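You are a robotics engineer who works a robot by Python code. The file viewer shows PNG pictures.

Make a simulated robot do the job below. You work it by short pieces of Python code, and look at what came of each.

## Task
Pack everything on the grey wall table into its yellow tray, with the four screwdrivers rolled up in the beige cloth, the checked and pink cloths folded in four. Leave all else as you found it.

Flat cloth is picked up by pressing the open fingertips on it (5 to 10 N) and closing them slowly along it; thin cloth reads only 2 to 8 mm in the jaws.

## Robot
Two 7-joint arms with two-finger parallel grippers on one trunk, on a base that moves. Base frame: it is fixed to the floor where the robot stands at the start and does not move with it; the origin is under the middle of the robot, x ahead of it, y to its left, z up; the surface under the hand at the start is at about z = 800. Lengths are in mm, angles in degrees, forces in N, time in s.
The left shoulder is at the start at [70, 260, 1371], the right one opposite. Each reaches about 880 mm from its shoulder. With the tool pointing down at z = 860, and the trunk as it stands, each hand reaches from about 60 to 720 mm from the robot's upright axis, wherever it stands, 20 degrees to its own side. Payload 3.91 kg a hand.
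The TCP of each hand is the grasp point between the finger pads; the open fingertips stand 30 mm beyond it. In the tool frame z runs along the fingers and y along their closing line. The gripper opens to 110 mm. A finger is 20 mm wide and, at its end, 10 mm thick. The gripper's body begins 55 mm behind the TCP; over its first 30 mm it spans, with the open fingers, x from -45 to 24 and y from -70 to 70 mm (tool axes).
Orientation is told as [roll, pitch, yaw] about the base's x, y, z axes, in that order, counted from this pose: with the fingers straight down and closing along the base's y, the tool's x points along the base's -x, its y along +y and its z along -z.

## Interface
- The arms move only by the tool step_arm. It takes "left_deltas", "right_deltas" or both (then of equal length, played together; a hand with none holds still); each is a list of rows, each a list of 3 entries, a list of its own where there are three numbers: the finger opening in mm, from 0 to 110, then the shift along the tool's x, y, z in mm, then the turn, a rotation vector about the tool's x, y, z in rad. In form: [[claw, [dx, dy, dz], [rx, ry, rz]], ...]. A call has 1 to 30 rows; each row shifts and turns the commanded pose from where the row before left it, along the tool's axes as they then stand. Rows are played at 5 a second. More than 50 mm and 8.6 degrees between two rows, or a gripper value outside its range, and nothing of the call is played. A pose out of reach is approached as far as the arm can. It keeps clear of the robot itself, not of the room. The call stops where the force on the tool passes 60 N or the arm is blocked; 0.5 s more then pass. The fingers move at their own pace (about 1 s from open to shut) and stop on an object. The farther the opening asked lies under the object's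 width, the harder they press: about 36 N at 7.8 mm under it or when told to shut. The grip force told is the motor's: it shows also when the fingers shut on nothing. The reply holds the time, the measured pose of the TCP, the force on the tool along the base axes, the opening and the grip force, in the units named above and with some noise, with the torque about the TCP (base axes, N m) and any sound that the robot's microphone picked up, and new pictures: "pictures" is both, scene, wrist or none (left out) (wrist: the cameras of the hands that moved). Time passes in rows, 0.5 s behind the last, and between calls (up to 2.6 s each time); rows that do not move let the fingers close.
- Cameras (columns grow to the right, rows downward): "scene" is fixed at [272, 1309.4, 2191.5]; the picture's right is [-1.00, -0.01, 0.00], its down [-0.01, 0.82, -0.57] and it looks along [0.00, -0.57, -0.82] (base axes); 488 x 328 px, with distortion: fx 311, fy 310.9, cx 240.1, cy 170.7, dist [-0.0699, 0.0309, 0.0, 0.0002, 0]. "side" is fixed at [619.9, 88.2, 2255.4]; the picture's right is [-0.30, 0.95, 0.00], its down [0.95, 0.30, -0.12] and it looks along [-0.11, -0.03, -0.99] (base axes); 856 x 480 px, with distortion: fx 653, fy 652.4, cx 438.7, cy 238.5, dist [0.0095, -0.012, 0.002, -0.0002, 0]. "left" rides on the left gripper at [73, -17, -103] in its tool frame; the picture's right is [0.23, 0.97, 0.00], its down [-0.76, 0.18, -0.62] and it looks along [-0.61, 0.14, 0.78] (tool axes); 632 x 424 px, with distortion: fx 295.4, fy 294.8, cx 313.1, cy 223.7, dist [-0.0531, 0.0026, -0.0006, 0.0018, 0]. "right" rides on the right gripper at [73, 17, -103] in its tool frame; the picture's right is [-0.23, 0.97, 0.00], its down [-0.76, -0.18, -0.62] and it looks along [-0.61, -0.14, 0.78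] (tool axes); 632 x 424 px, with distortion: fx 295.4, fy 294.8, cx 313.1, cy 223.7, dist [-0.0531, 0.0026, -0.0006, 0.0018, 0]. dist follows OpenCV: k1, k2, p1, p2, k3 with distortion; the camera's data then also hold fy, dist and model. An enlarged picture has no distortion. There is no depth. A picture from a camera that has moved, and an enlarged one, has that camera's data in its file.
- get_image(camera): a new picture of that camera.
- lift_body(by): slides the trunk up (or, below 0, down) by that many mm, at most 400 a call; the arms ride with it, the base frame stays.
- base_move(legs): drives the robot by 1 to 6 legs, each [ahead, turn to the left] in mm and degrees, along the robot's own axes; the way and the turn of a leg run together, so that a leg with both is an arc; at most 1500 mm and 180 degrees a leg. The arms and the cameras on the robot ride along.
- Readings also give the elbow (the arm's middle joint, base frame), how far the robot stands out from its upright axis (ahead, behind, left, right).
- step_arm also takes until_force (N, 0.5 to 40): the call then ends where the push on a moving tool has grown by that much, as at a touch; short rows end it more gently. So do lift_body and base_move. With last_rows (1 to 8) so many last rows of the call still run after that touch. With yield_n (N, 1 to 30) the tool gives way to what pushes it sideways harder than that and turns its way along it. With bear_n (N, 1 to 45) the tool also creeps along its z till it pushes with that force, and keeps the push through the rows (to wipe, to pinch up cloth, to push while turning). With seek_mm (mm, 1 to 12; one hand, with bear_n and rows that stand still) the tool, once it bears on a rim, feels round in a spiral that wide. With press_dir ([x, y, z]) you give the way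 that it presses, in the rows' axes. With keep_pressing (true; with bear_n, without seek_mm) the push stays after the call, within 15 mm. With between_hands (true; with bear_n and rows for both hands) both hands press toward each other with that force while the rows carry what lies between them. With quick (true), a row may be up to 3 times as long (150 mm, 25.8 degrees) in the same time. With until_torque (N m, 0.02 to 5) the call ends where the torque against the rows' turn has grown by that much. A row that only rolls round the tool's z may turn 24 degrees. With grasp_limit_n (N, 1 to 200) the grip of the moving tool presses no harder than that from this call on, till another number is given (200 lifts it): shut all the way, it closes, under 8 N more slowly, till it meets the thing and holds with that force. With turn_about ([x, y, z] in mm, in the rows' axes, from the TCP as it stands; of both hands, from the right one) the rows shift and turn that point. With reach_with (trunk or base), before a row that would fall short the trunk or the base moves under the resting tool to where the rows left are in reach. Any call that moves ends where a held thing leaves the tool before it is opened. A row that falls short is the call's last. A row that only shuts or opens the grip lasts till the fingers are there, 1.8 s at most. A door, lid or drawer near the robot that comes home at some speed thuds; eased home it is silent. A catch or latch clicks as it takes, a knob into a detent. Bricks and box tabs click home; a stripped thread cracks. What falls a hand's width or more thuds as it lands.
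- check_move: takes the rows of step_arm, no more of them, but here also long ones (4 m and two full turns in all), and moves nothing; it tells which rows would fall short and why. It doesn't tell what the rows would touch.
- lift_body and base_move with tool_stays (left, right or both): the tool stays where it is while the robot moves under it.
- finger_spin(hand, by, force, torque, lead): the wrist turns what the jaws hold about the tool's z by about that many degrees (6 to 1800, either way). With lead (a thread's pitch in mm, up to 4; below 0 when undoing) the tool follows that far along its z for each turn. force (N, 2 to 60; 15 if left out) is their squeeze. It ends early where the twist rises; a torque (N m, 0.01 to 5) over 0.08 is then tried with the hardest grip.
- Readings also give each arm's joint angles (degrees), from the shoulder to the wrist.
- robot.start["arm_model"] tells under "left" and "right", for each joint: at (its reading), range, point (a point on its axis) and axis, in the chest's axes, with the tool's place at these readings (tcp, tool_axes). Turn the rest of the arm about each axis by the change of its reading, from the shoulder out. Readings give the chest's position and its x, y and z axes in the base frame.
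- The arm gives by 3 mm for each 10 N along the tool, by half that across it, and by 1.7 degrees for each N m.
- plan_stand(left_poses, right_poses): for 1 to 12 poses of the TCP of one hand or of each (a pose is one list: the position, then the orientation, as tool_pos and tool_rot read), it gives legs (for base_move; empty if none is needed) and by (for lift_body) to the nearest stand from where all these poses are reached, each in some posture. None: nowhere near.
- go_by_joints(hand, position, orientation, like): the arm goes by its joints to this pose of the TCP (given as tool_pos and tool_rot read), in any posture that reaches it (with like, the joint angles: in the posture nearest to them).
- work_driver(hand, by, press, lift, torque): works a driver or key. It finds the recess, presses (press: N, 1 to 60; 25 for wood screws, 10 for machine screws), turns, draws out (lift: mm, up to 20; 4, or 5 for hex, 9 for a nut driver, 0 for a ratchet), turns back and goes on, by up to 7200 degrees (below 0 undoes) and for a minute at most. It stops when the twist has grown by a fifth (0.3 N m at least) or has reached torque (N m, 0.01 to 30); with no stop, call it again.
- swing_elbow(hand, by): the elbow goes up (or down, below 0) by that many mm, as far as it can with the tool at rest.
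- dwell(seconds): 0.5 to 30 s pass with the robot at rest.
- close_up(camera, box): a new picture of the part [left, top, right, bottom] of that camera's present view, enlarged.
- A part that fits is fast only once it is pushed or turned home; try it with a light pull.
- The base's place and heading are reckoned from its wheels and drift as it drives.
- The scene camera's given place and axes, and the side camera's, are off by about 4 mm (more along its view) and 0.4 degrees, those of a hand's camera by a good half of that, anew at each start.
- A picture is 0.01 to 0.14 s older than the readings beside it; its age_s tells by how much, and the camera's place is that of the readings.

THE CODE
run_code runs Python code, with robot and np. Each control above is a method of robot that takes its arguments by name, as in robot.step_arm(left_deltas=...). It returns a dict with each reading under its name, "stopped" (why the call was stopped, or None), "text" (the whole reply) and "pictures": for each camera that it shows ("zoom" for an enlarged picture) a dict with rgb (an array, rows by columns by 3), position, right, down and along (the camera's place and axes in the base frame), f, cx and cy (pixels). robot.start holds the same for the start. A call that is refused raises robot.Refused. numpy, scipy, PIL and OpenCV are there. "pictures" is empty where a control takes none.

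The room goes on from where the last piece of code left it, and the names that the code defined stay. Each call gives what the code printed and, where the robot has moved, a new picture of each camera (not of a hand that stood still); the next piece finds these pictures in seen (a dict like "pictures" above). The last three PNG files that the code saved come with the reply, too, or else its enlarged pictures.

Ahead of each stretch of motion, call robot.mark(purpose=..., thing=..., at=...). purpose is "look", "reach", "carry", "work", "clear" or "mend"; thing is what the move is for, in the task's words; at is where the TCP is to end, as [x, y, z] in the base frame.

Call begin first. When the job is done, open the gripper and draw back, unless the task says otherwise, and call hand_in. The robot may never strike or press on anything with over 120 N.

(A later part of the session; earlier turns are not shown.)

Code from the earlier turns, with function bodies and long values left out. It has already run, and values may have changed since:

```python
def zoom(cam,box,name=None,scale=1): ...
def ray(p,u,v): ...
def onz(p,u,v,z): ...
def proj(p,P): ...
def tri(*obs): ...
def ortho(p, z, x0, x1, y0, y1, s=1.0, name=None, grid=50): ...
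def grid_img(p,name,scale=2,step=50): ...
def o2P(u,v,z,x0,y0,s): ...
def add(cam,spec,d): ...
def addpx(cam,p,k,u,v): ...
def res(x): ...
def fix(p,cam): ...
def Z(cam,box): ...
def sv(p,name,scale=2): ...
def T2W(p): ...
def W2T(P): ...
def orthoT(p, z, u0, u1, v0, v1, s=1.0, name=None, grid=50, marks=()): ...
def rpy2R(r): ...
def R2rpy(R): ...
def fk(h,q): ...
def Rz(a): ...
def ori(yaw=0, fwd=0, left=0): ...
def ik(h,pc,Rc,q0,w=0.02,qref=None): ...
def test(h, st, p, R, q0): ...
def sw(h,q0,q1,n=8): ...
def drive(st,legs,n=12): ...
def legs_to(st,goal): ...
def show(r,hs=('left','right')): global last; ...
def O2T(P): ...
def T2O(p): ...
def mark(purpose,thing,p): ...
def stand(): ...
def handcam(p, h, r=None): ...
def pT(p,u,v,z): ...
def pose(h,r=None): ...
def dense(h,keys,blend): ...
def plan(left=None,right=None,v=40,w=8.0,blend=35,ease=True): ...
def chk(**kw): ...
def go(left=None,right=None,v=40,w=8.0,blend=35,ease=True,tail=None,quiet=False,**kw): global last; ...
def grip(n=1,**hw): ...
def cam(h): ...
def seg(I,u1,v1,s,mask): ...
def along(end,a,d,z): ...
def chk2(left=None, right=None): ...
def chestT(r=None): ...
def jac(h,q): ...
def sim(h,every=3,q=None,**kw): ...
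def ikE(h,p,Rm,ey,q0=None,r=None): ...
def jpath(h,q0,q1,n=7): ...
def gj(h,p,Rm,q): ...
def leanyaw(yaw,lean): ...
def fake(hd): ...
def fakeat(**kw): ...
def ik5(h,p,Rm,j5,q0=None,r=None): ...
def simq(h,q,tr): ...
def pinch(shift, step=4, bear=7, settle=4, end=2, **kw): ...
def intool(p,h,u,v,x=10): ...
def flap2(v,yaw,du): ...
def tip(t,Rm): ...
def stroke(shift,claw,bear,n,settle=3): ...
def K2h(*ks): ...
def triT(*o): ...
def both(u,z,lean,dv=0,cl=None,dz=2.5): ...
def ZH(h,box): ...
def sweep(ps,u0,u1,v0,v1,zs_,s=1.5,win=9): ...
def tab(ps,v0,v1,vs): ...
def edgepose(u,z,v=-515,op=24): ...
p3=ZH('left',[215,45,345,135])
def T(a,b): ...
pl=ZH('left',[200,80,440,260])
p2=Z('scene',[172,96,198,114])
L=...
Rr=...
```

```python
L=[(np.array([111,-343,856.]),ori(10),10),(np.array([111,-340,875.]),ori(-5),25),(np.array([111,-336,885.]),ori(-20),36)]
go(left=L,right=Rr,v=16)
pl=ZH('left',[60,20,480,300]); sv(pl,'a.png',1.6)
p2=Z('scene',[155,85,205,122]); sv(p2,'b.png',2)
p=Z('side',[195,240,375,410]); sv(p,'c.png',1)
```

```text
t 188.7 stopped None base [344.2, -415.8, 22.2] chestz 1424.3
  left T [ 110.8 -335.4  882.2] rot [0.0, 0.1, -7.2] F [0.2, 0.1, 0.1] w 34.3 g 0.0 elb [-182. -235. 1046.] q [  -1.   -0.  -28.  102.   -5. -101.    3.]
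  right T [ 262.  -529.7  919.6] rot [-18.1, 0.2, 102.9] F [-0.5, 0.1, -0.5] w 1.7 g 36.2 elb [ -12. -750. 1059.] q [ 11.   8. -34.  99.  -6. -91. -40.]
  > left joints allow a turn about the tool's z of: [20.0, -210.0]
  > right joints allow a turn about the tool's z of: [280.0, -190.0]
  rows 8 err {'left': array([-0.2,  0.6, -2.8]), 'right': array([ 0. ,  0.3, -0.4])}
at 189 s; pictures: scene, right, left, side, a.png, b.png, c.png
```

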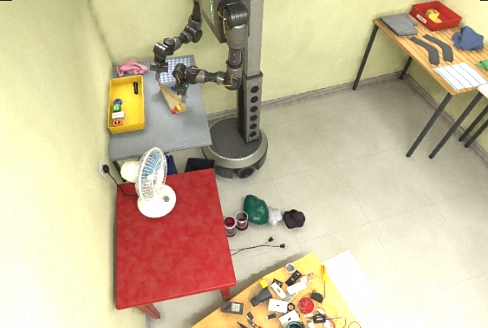

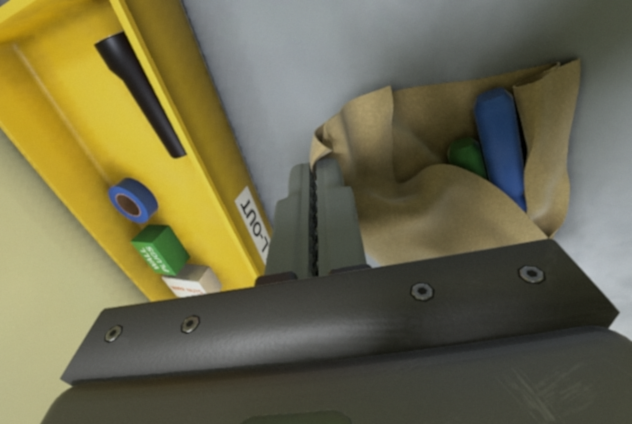

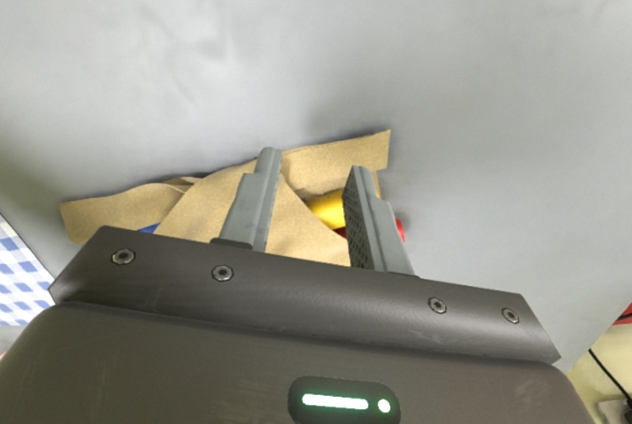

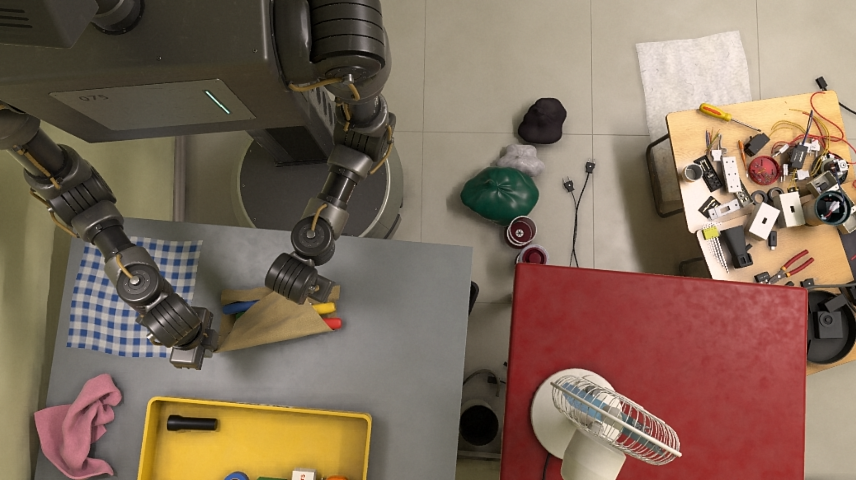

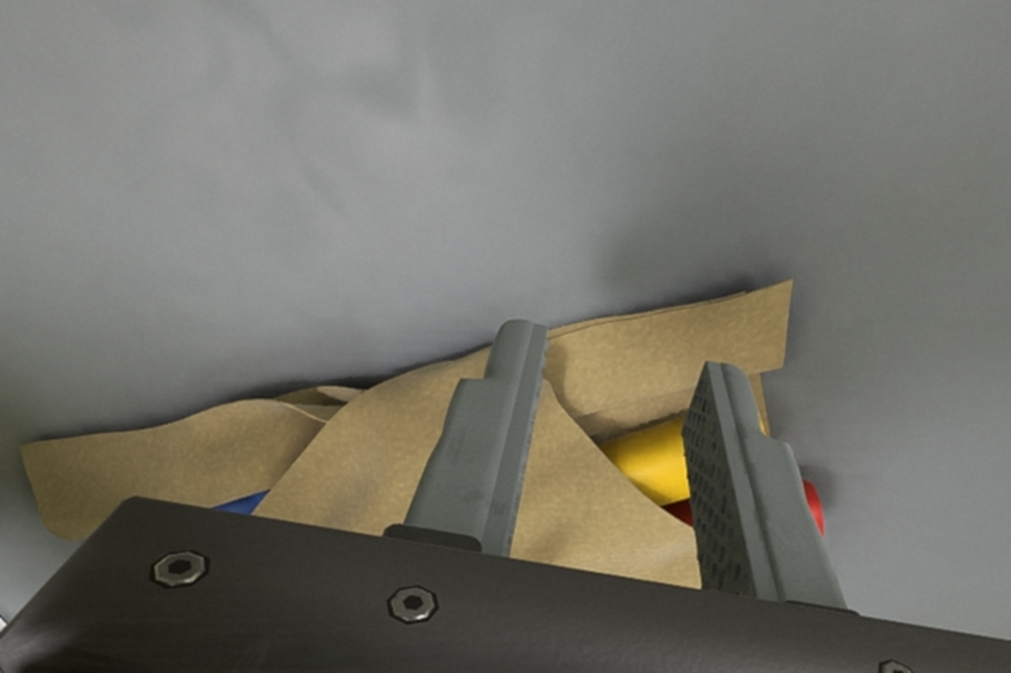

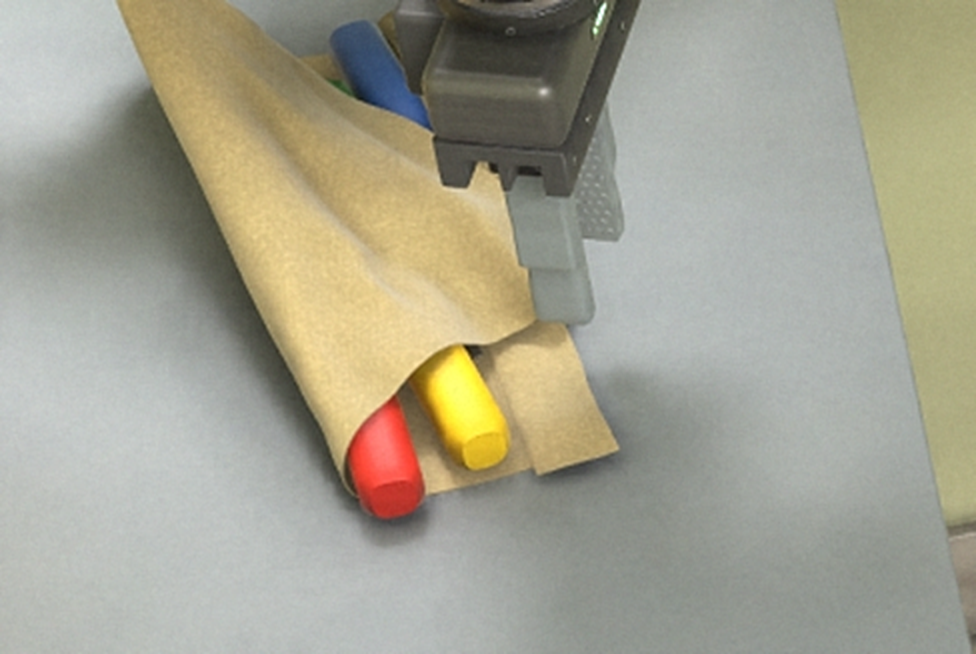

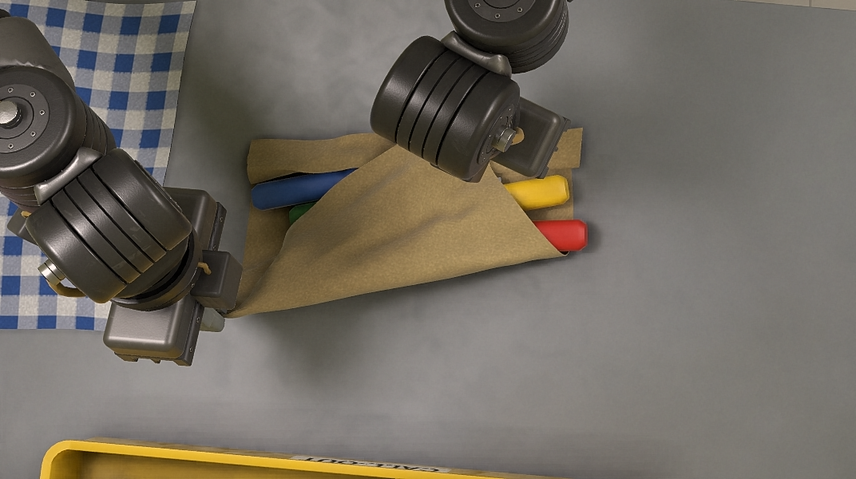

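```python
mark('mend','beige cloth',[322,-522,846])
L=[(np.array([135,-315,892.]),ori(-55),34),(np.array([160,-300,892.]),ori(-85),34)]
Rr=[(np.array([298,-528,890.]),ori(90,18),0),(np.array([322,-522,850.]),ori(90,18),0)]
go(left=L,right=Rr,v=16)
pl=ZH('left',[120,10,480,250]); sv(pl,'a.png',1.6)
p2=Z('scene',[145,78,205,122]); sv(p2,'b.png',2)
p=Z('side',[195,240,375,410]); sv(p,'c.png',1)
```

```text
t 189.7 stopped None base [344.2, -415.8, 22.2] chestz 1424.3
  left T [ 118.5 -329.2  884.8] rot [0.0, 0.1, -18.4] F [0.3, 0.0, 0.2] w 34.3 g 0.1 elb [-177. -240. 1046.] q [  -1.   -2.  -24.  101.  -10. -101.   -7.]
  right T [ 280.9 -528.1  903.6] rot [-18.0, 0.2, 102.4] F [-0.3, -0.1, -0.4] w 1.7 g 36.6 elb [-1.000e+00 -7.430e+02  1.062e+03] q [ 13.   7. -33.  93.  -6. -87. -41.]
  > left hand out of reach, approached as far as the arm can: row 3 (row 3: the arm would meet the robot's body; short by 7.0 mm and 7.0 degrees)
  > left joints allow a turn about the tool's z of: [0.0, -230.0]
  > right joints allow a turn about the tool's z of: [180.0, -270.0]
  rows 10 err {'left': array([-41.5, -29.2,  -7.2]), 'right': array([-41.1,  -6.1,  53.6])}
at 190 s; pictures: scene, right, left, side, a.png, b.png, c.png
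```

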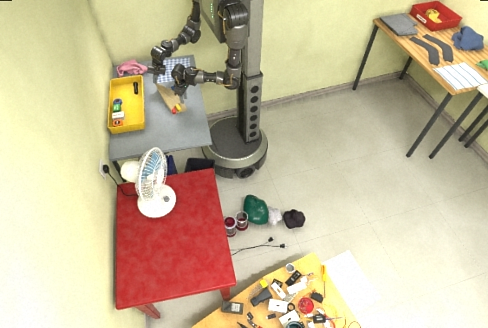

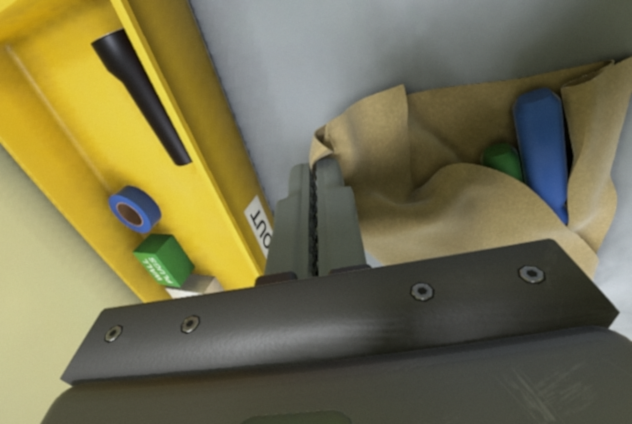

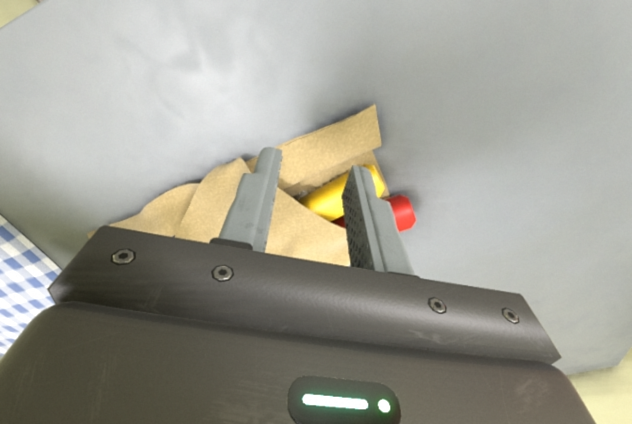

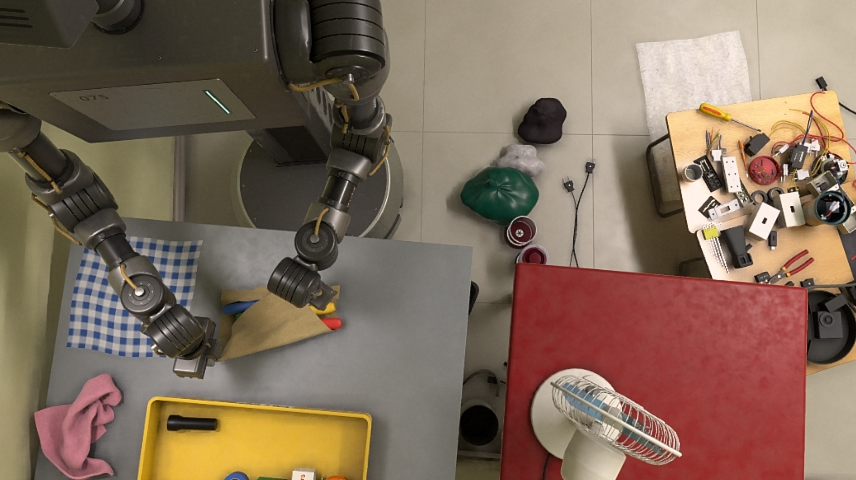

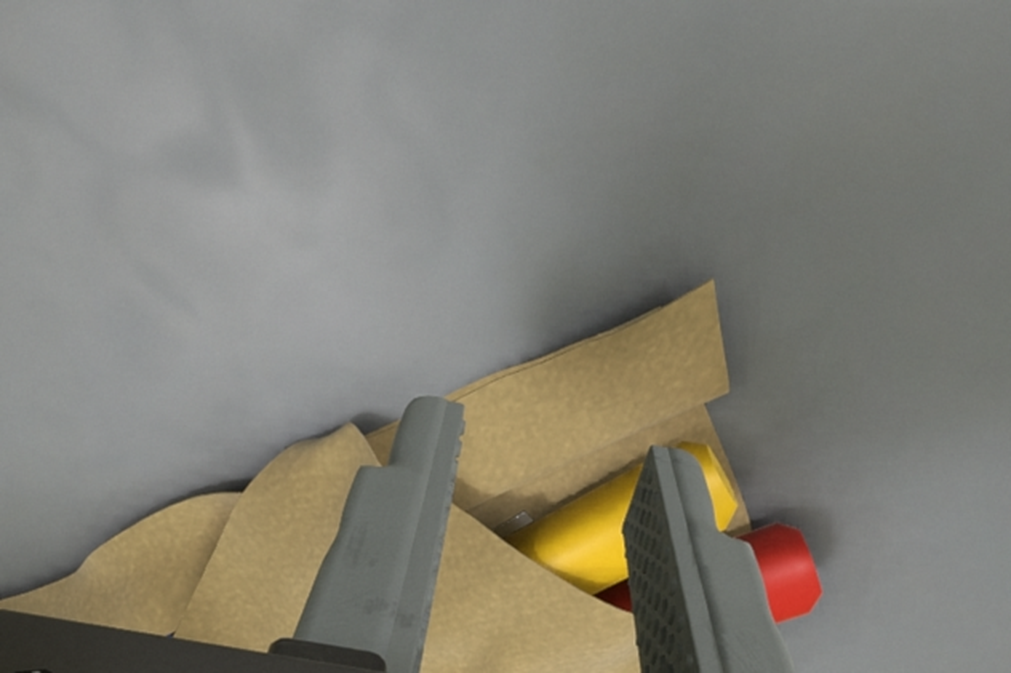

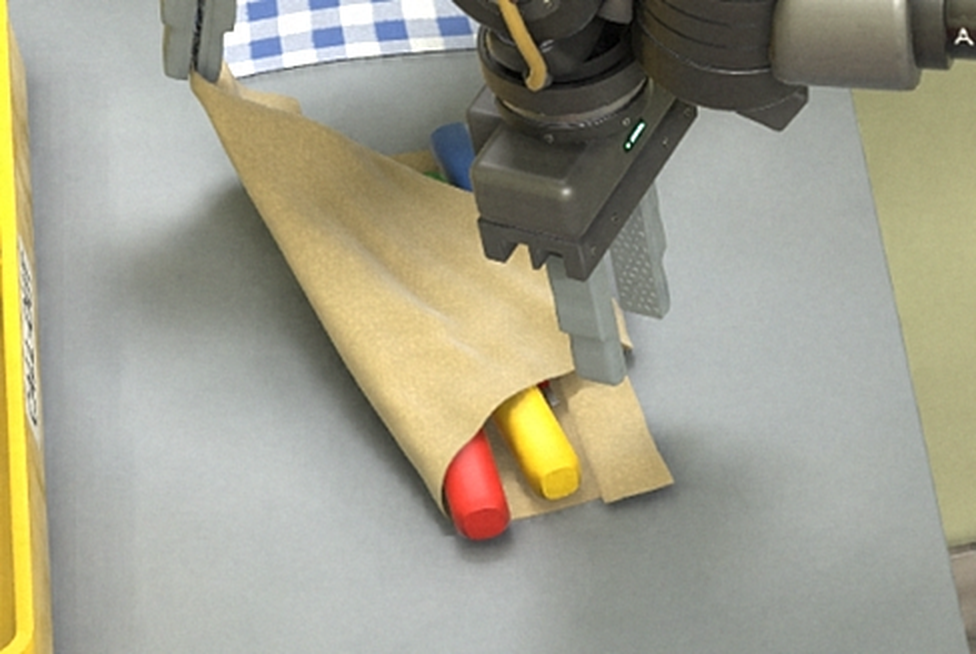

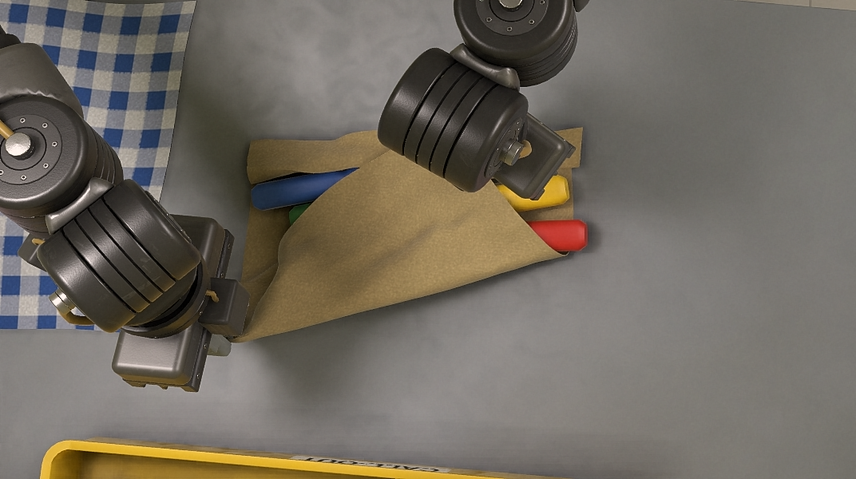

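```python
L=[(np.array([135,-318,888.]),ori(-45,10),34),(np.array([155,-302,888.]),ori(-83,10),34)]
Rr=[(np.array([303,-527,885.]),ori(90,18),0),(np.array([322,-522,850.]),ori(90,18),0)]
sim('left',left=L,right=Rr,v=16); chk(left=L,right=Rr,v=16)
```

```text
0 [ 119. -329.  885.] [  -1.   -2.  -24.  101.  -10. -101.   -7.] elb chest [  92.  237. -378.] T [-177. -240. 1046.]
3 [ 137. -316.  888.] [ -1.   3. -26. 104. -16. -92. -16.] elb chest [  90.  267. -379.] T [-185. -211. 1045.]
6 [ 149. -307.  888.] [ -0.   1. -20. 102. -27. -92. -35.] elb chest [  98.  256. -379.] T [-175. -220. 1046.]
8 [ 155. -302.  888.] [  1.   0. -17. 101. -32. -92. -44.] elb chest [ 104.  252. -378.] T [-168. -223. 1046.]
rows 8
every row is in reach
at 190 s; pictures: scene, side
```

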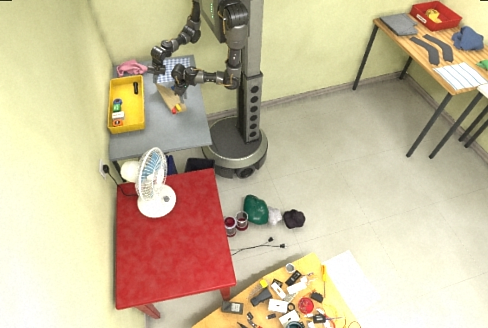

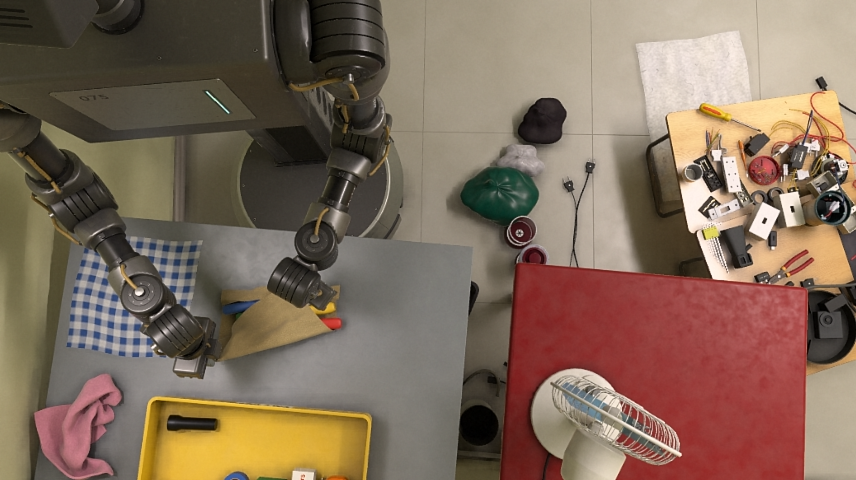

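```python
go(left=L,right=Rr,v=16)
pl=ZH('left',[120,10,480,250]); sv(pl,'a.png',1.6)
p2=Z('scene',[145,78,205,122]); sv(p2,'b.png',2)
p=Z('side',[195,240,375,410]); sv(p,'c.png',1)
```

```text
t 191.9 stopped None base [344.2, -415.8, 22.2] chestz 1424.3
  left T [ 154.6 -301.8  888.3] rot [10.0, -1.0, -70.4] F [0.1, 0.0, -0.1] w 34.3 g 0.1 elb [-169. -221. 1046.] q [  1.   0. -18. 101. -32. -92. -44.]
  right T [ 322.  -522.4  850.1] rot [-18.1, -0.3, 102.8] F [-0.5, -0.2, -0.3] w 1.7 g 36.3 elb [  28. -723. 1073.] q [ 18.   5. -33.  75.  -6. -74. -42.]
  > left joints allow a turn about the tool's z of: [160.0, -290.0]
  > right joints allow a turn about the tool's z of: [90.0, -260.0]
  rows 8 err {'left': array([-0.4,  0.2,  0.3]), 'right': array([-0. , -0.4,  0.1])}
at 192 s; pictures: scene, right, left, side, a.png, b.png, c.png
```

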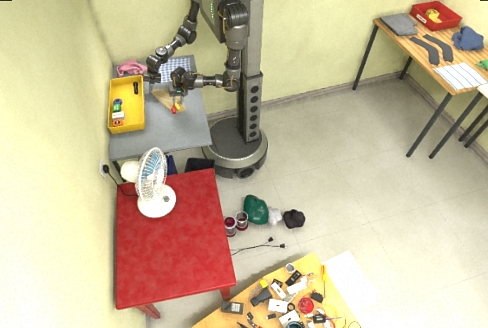

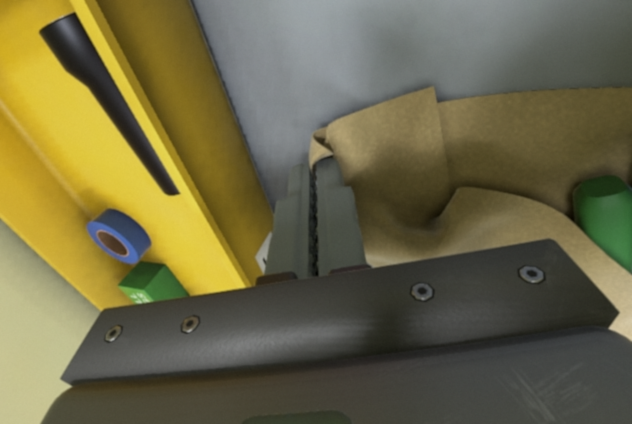

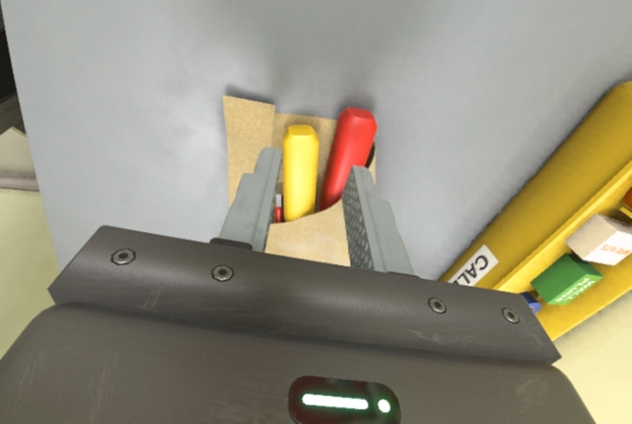

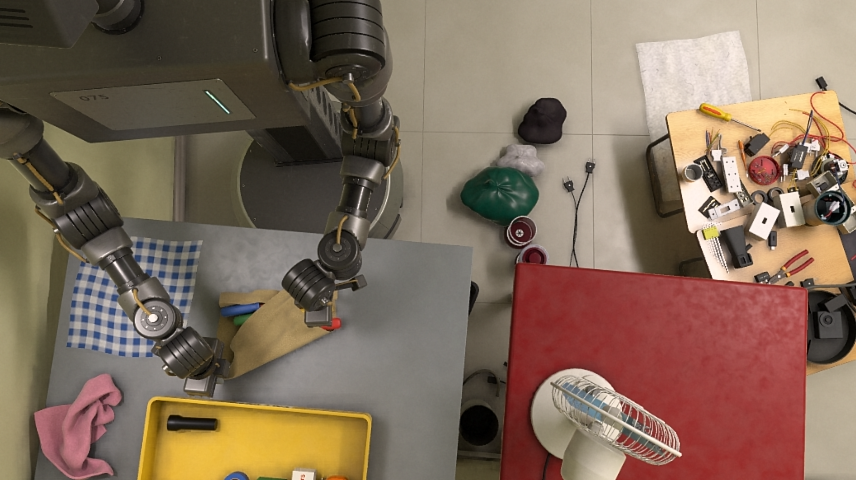

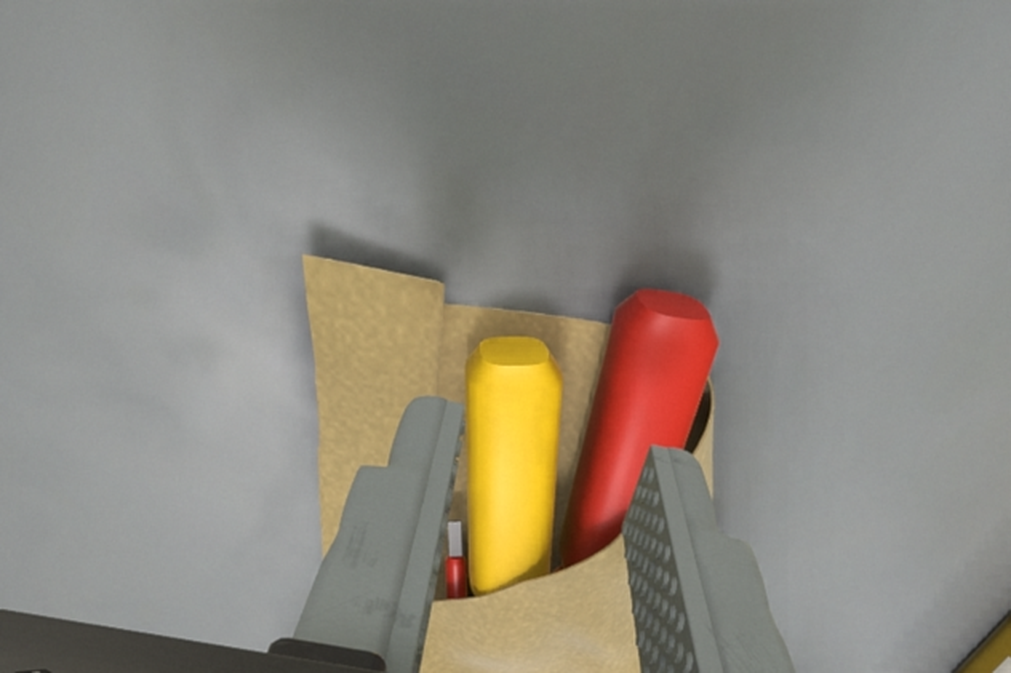

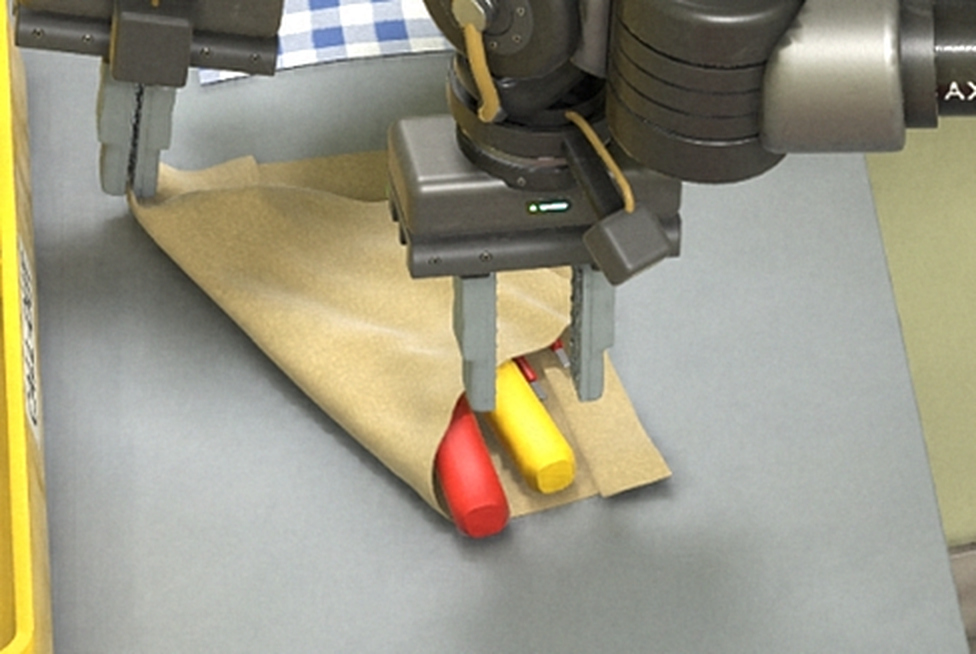

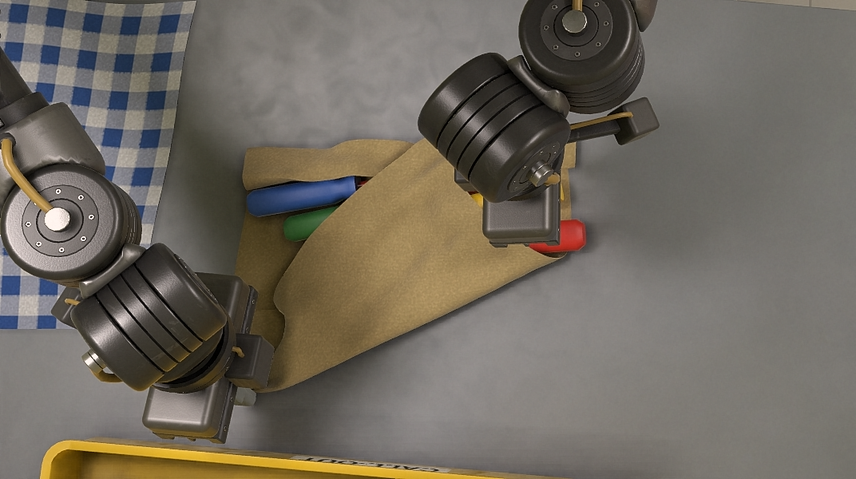

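```python
orthoT(pl,812,90,240,-420,-250,6,'a.png',grid=10)
orthoT(p,812,100,360,-620,-380,4,'b.png',grid=20)
print(pose('left')[0])
```

```text
[ 154.62250821 -301.84008087  888.3       ]
at 192 s; pictures: a.png, b.png
```

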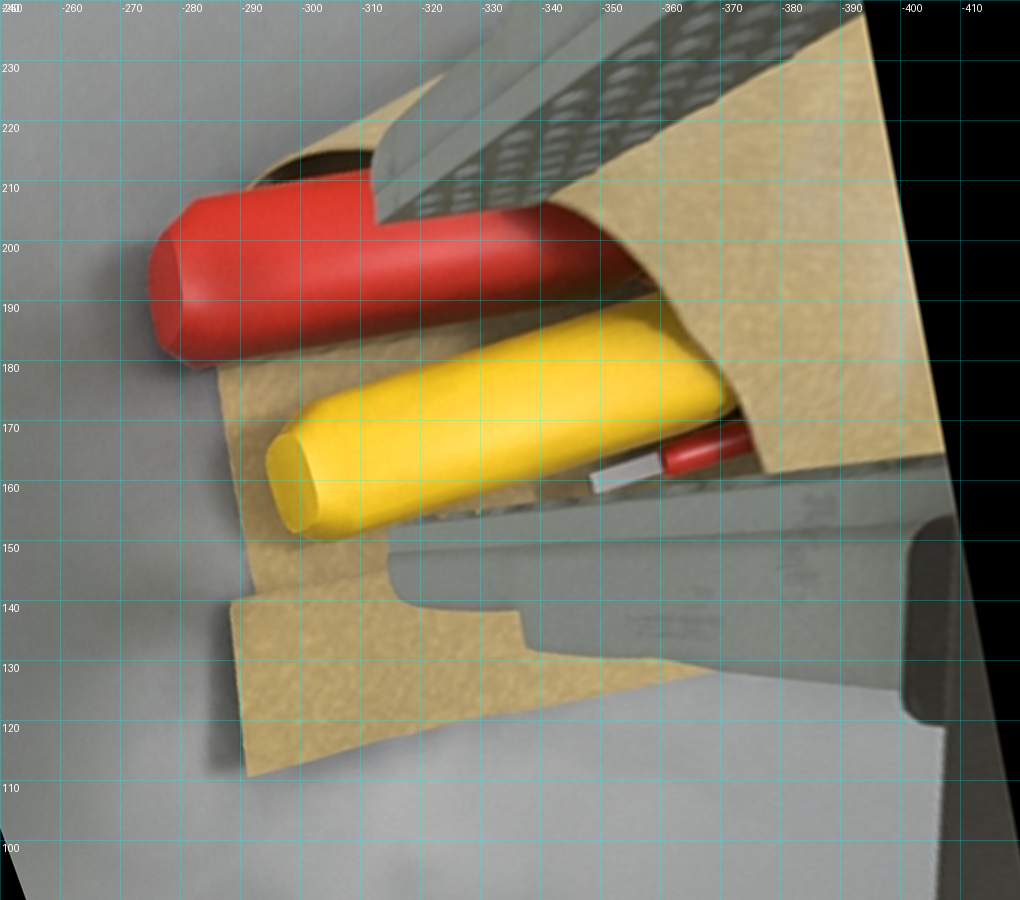

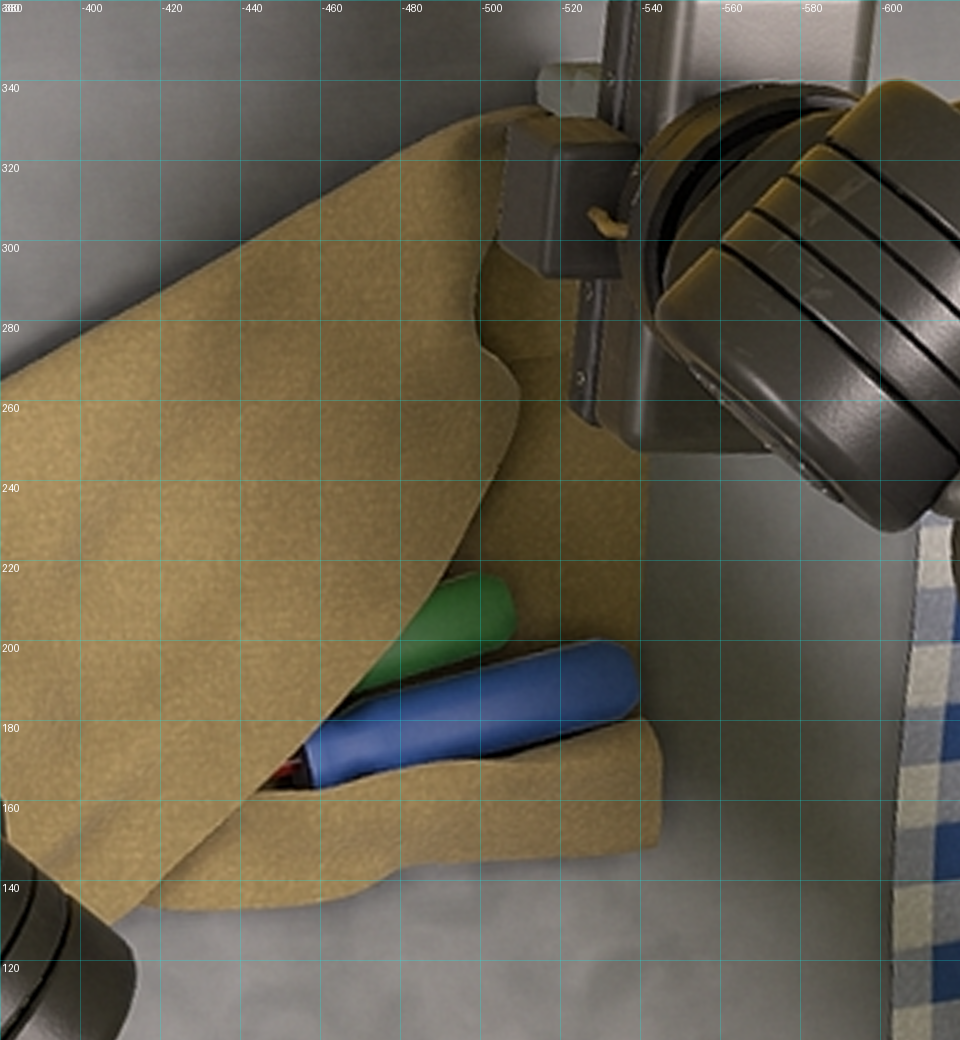

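```python
L=[(np.array([156,-303,886.]),ori(-81,9),32),(np.array([159,-306,878.]),ori(-77,7),30),(np.array([161,-308,868.]),ori(-73,5),28)]
Rr=[(np.array([318,-522,870.]),ori(90,18),22),(np.array([250,-524,895.]),ori(98,12),28),(np.array([185,-524,868.]),ori(105,5),28)]
L2=L+[(np.array([162,-308,836.]),ori(-73,5),28)];R2=Rr+[(np.array([186,-524,836.]),ori(105,5),28)]
sim('left',left=L2,right=R2,v=30); sim('right',left=L2,right=R2,v=30); chk(left=L2,right=R2,v=30)
```

```text
0 [ 155. -302.  888.] [  1.   0. -18. 101. -32. -92. -44.] elb chest [ 104.  253. -378.] T [-168. -222. 1046.]
3 [ 158. -305.  881.] [  2.  -1. -17.  98. -30. -93. -41.] elb chest [ 111.  245. -377.] T [-160. -229. 1047.]
6 [ 161. -308.  867.] [  3.  -1. -18.  94. -27. -93. -38.] elb chest [ 119.  242. -376.] T [-151. -231. 1048.]
8 [ 162. -308.  836.] [  5.   1. -22.  88. -26. -86. -36.] elb chest [ 129.  256. -375.] T [-144. -215. 1049.]
0 [ 322. -522.  850.] [ 18.   5. -33.  75.  -6. -74. -42.] elb chest [ 212. -274. -352.] T [  28. -723. 1073.]
3 [ 274. -523.  886.] [ 12.   4. -29.  89. -11. -87. -45.] elb chest [ 176. -271. -364.] T [  -7. -726. 1060.]
6 [ 197. -524.  871.] [  4.   1. -25.  95. -17. -93. -53.] elb chest [ 123. -252. -376.] T [ -63. -716. 1049.]
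8 [ 186. -524.  836.] [  4.   2. -27.  90. -16. -88. -52.] elb chest [ 121. -261. -376.] T [ -64. -725. 1048.]
rows 8
every row is in reach
at 192 s; pictures: scene, side
```

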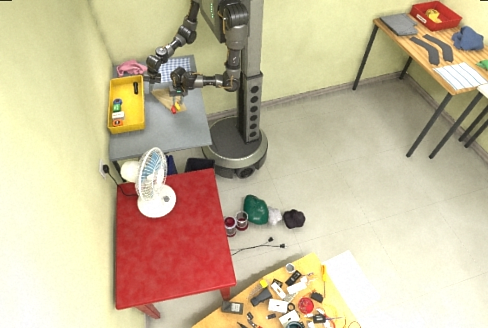

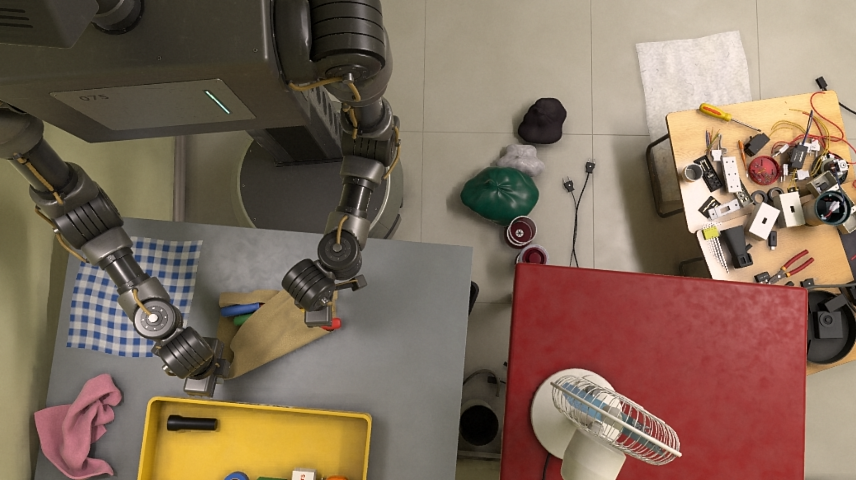

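```python
mark('mend','screwdrivers',[186,-524,836])
grip(right=20)
go(left=L,right=Rr,v=30)
pl=ZH('left',[180,60,440,240]); pr=ZH('right',[190,60,450,240])
sv(pl,'a.png',1.5); sv(pr,'b.png',1.5)
orthoT(pr,811,130,250,-570,-430,6,'c.png',grid=10)
```

```text
t 192.8 stopped None base [344.2, -415.8, 22.2] chestz 1424.3
  right T [ 322.2 -522.5  850. ] rot [-18.1, -0.3, 102.8] F [0.1, -0.3, -0.2] w 19.7 g 0.0 elb [  28. -723. 1073.] q [ 18.   5. -33.  75.  -6. -74. -42.]
  > right joints allow a turn about the tool's z of: [90.0, -260.0]
t 194.5 stopped None base [344.2, -415.8, 22.2] chestz 1424.3
  left T [ 160.8 -307.6  868.3] rot [4.7, -1.7, -60.5] F [0.1, 0.2, -0.1] w 28.6 g 0.0 elb [-151. -234. 1048.] q [  3.  -2. -17.  94. -27. -93. -39.]
  right T [ 184.6 -524.3  868.4] rot [-4.8, 1.4, 117.5] F [0.0, -0.3, -0.4] w 28.6 g 0.1 elb [ -72. -718. 1047.] q [  2.   1. -25.  96. -18. -94. -53.]
  > left joints allow a turn about the tool's z of: [180.0, -290.0]
  > right joints allow a turn about the tool's z of: [290.0, -160.0]
  rows 7 err {'left': array([-0.2,  0.4,  0.3]), 'right': array([-0.4, -0.3,  0.4])}
at 195 s; pictures: scene, right, left, side, a.png, b.png, c.png
```

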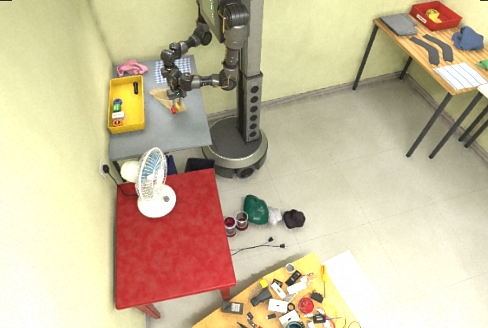

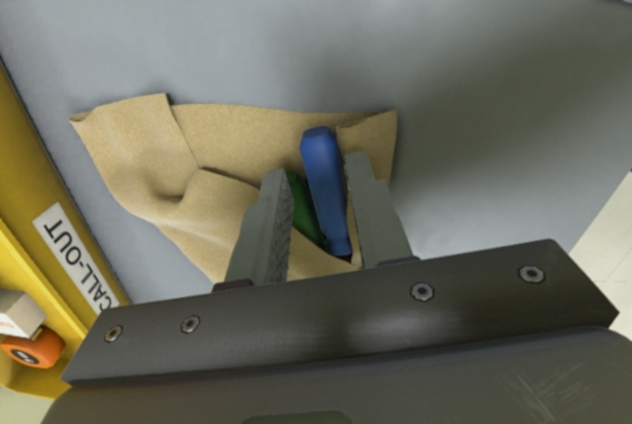

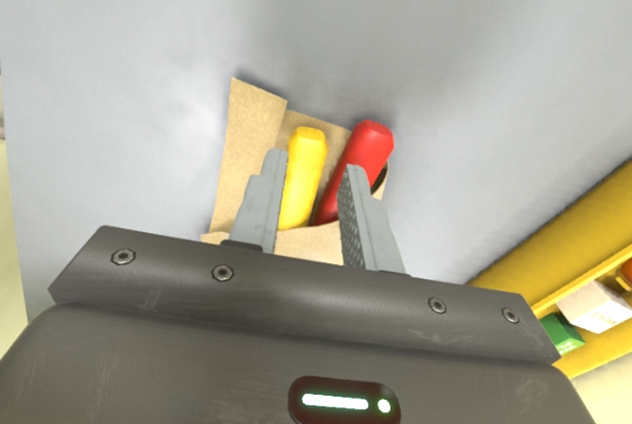

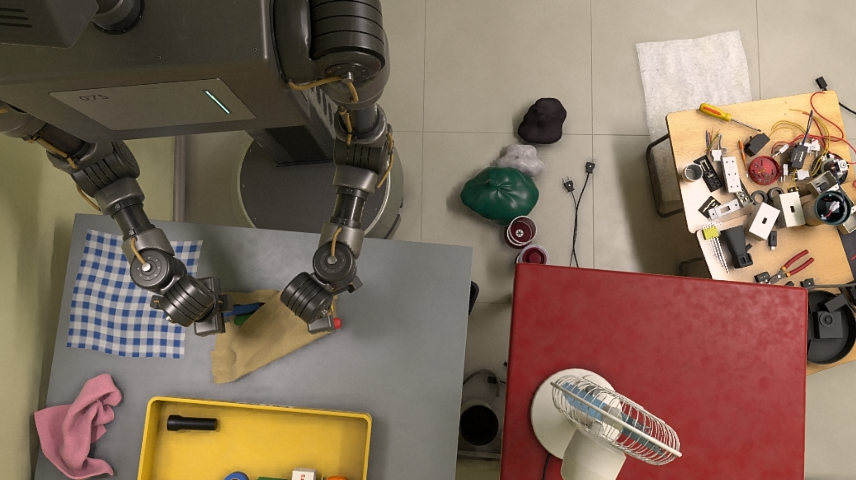

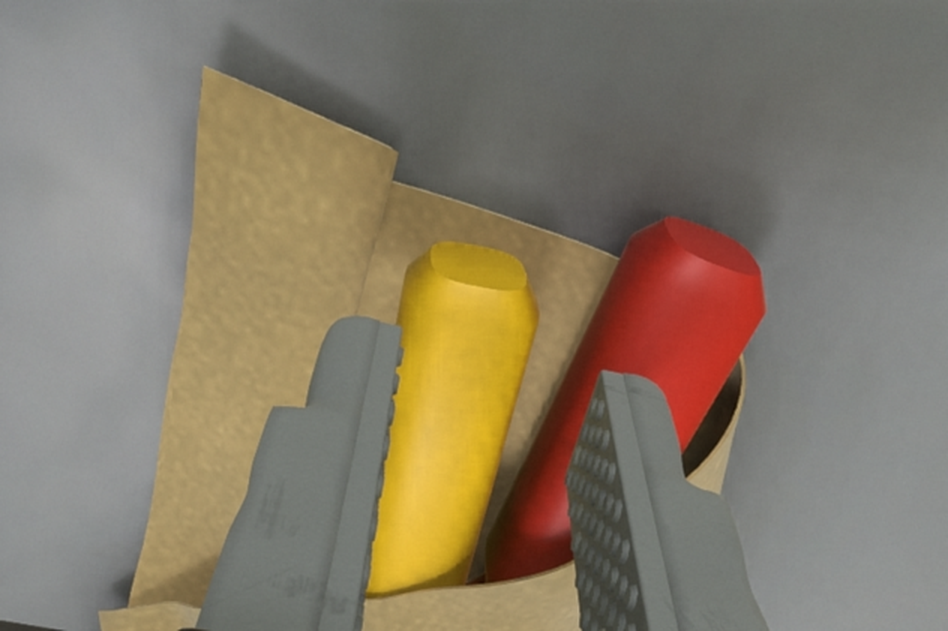

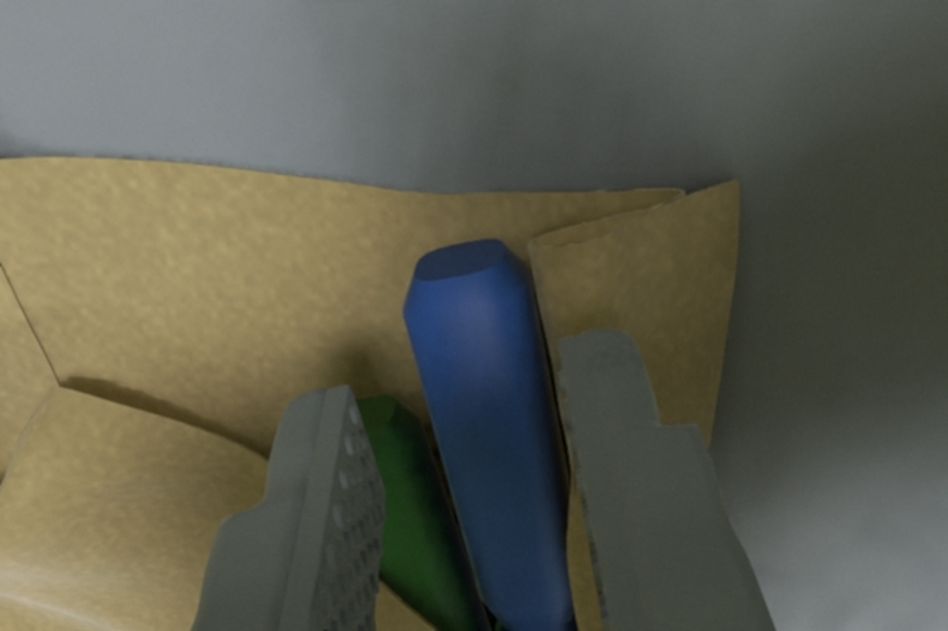

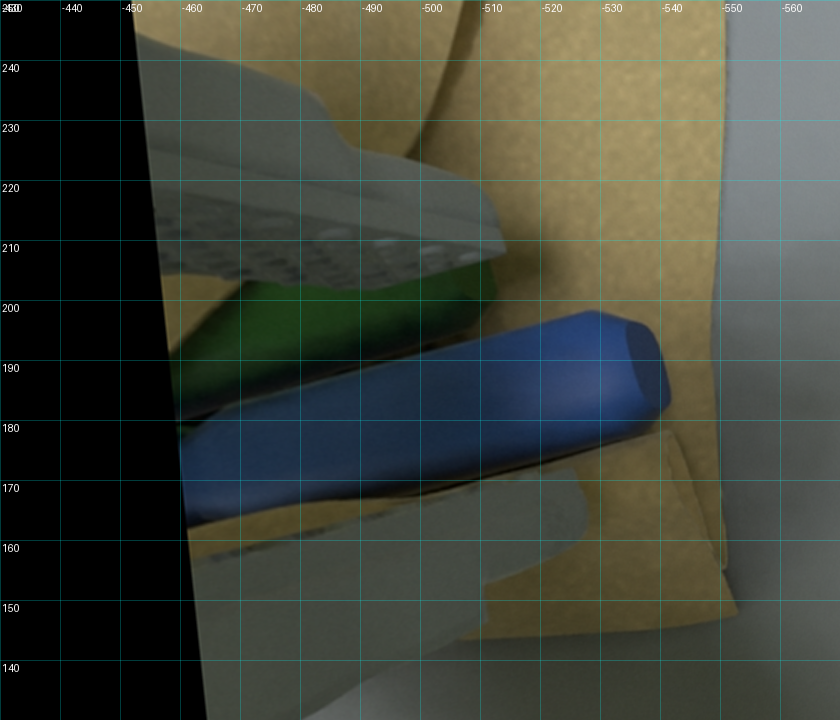

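```python
a=tip([161.7,-308,807],ori(-73,5)); b=tip([186,-527,807.5],ori(105,5))
go(left=[(a[0]-22*a[1][:,2],a[1],27),(a[0],a[1],27)],right=[(b[0]-22*b[1][:,2],b[1],26),(b[0],b[1],26)],v=12,until_force=10)
grip(left=0,right=0,n=1,grasp_limit_n=200)
pl=ZH('left',[180,60,440,240]); pr=ZH('right',[190,60,450,240])
sv(pl,'a.png',1.2); sv(pr,'b.png',1.2)
```

```text
t 196.3 stopped None base [344.2, -415.8, 22.2] chestz 1424.3
  left T [ 159.  -307.8  836.6] rot [5.0, -1.2, -60.6] F [0.2, 0.2, 0.1] w 28.6 g 0.0 elb [-147. -214. 1049.] q [  4.   1. -22.  88. -26. -87. -36.]
  right T [ 183.4 -527.4  837.5] rot [-4.8, 1.4, 118.0] F [0.5, -0.2, 0.2] w 25.8 g 0.1 elb [ -66. -727. 1048.] q [  3.   2. -27.  90. -17. -88. -51.]
  > left joints allow a turn about the tool's z of: [260.0, -180.0]
  > right joints allow a turn about the tool's z of: [180.0, -250.0]
  rows 4 err {'left': array([-0.1,  0.2, -0.3]), 'right': array([ 0. , -0.4,  0.1])}
t 196.8 stopped None base [344.2, -415.8, 22.2] chestz 1424.3
  left T [ 159.  -307.8  836.4] rot [5.0, -1.1, -60.5] F [0.2, 0.1, 0.0] w 22.8 g 36.0 elb [-147. -214. 1049.] q [  4.   1. -22.  88. -26. -87. -35.]
  right T [ 183.3 -527.3  837.4] rot [-4.8, 1.4, 117.9] F [0.3, -0.2, -0.3] w 20.7 g 36.3 elb [ -67. -728. 1048.] q [  3.   2. -27.  91. -17. -88. -51.]
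  > left joints allow a turn about the tool's z of: [260.0, -180.0]
  > right joints allow a turn about the tool's z of: [180.0, -250.0]
at 197 s; pictures: scene, right, left, side, a.png, b.png
```

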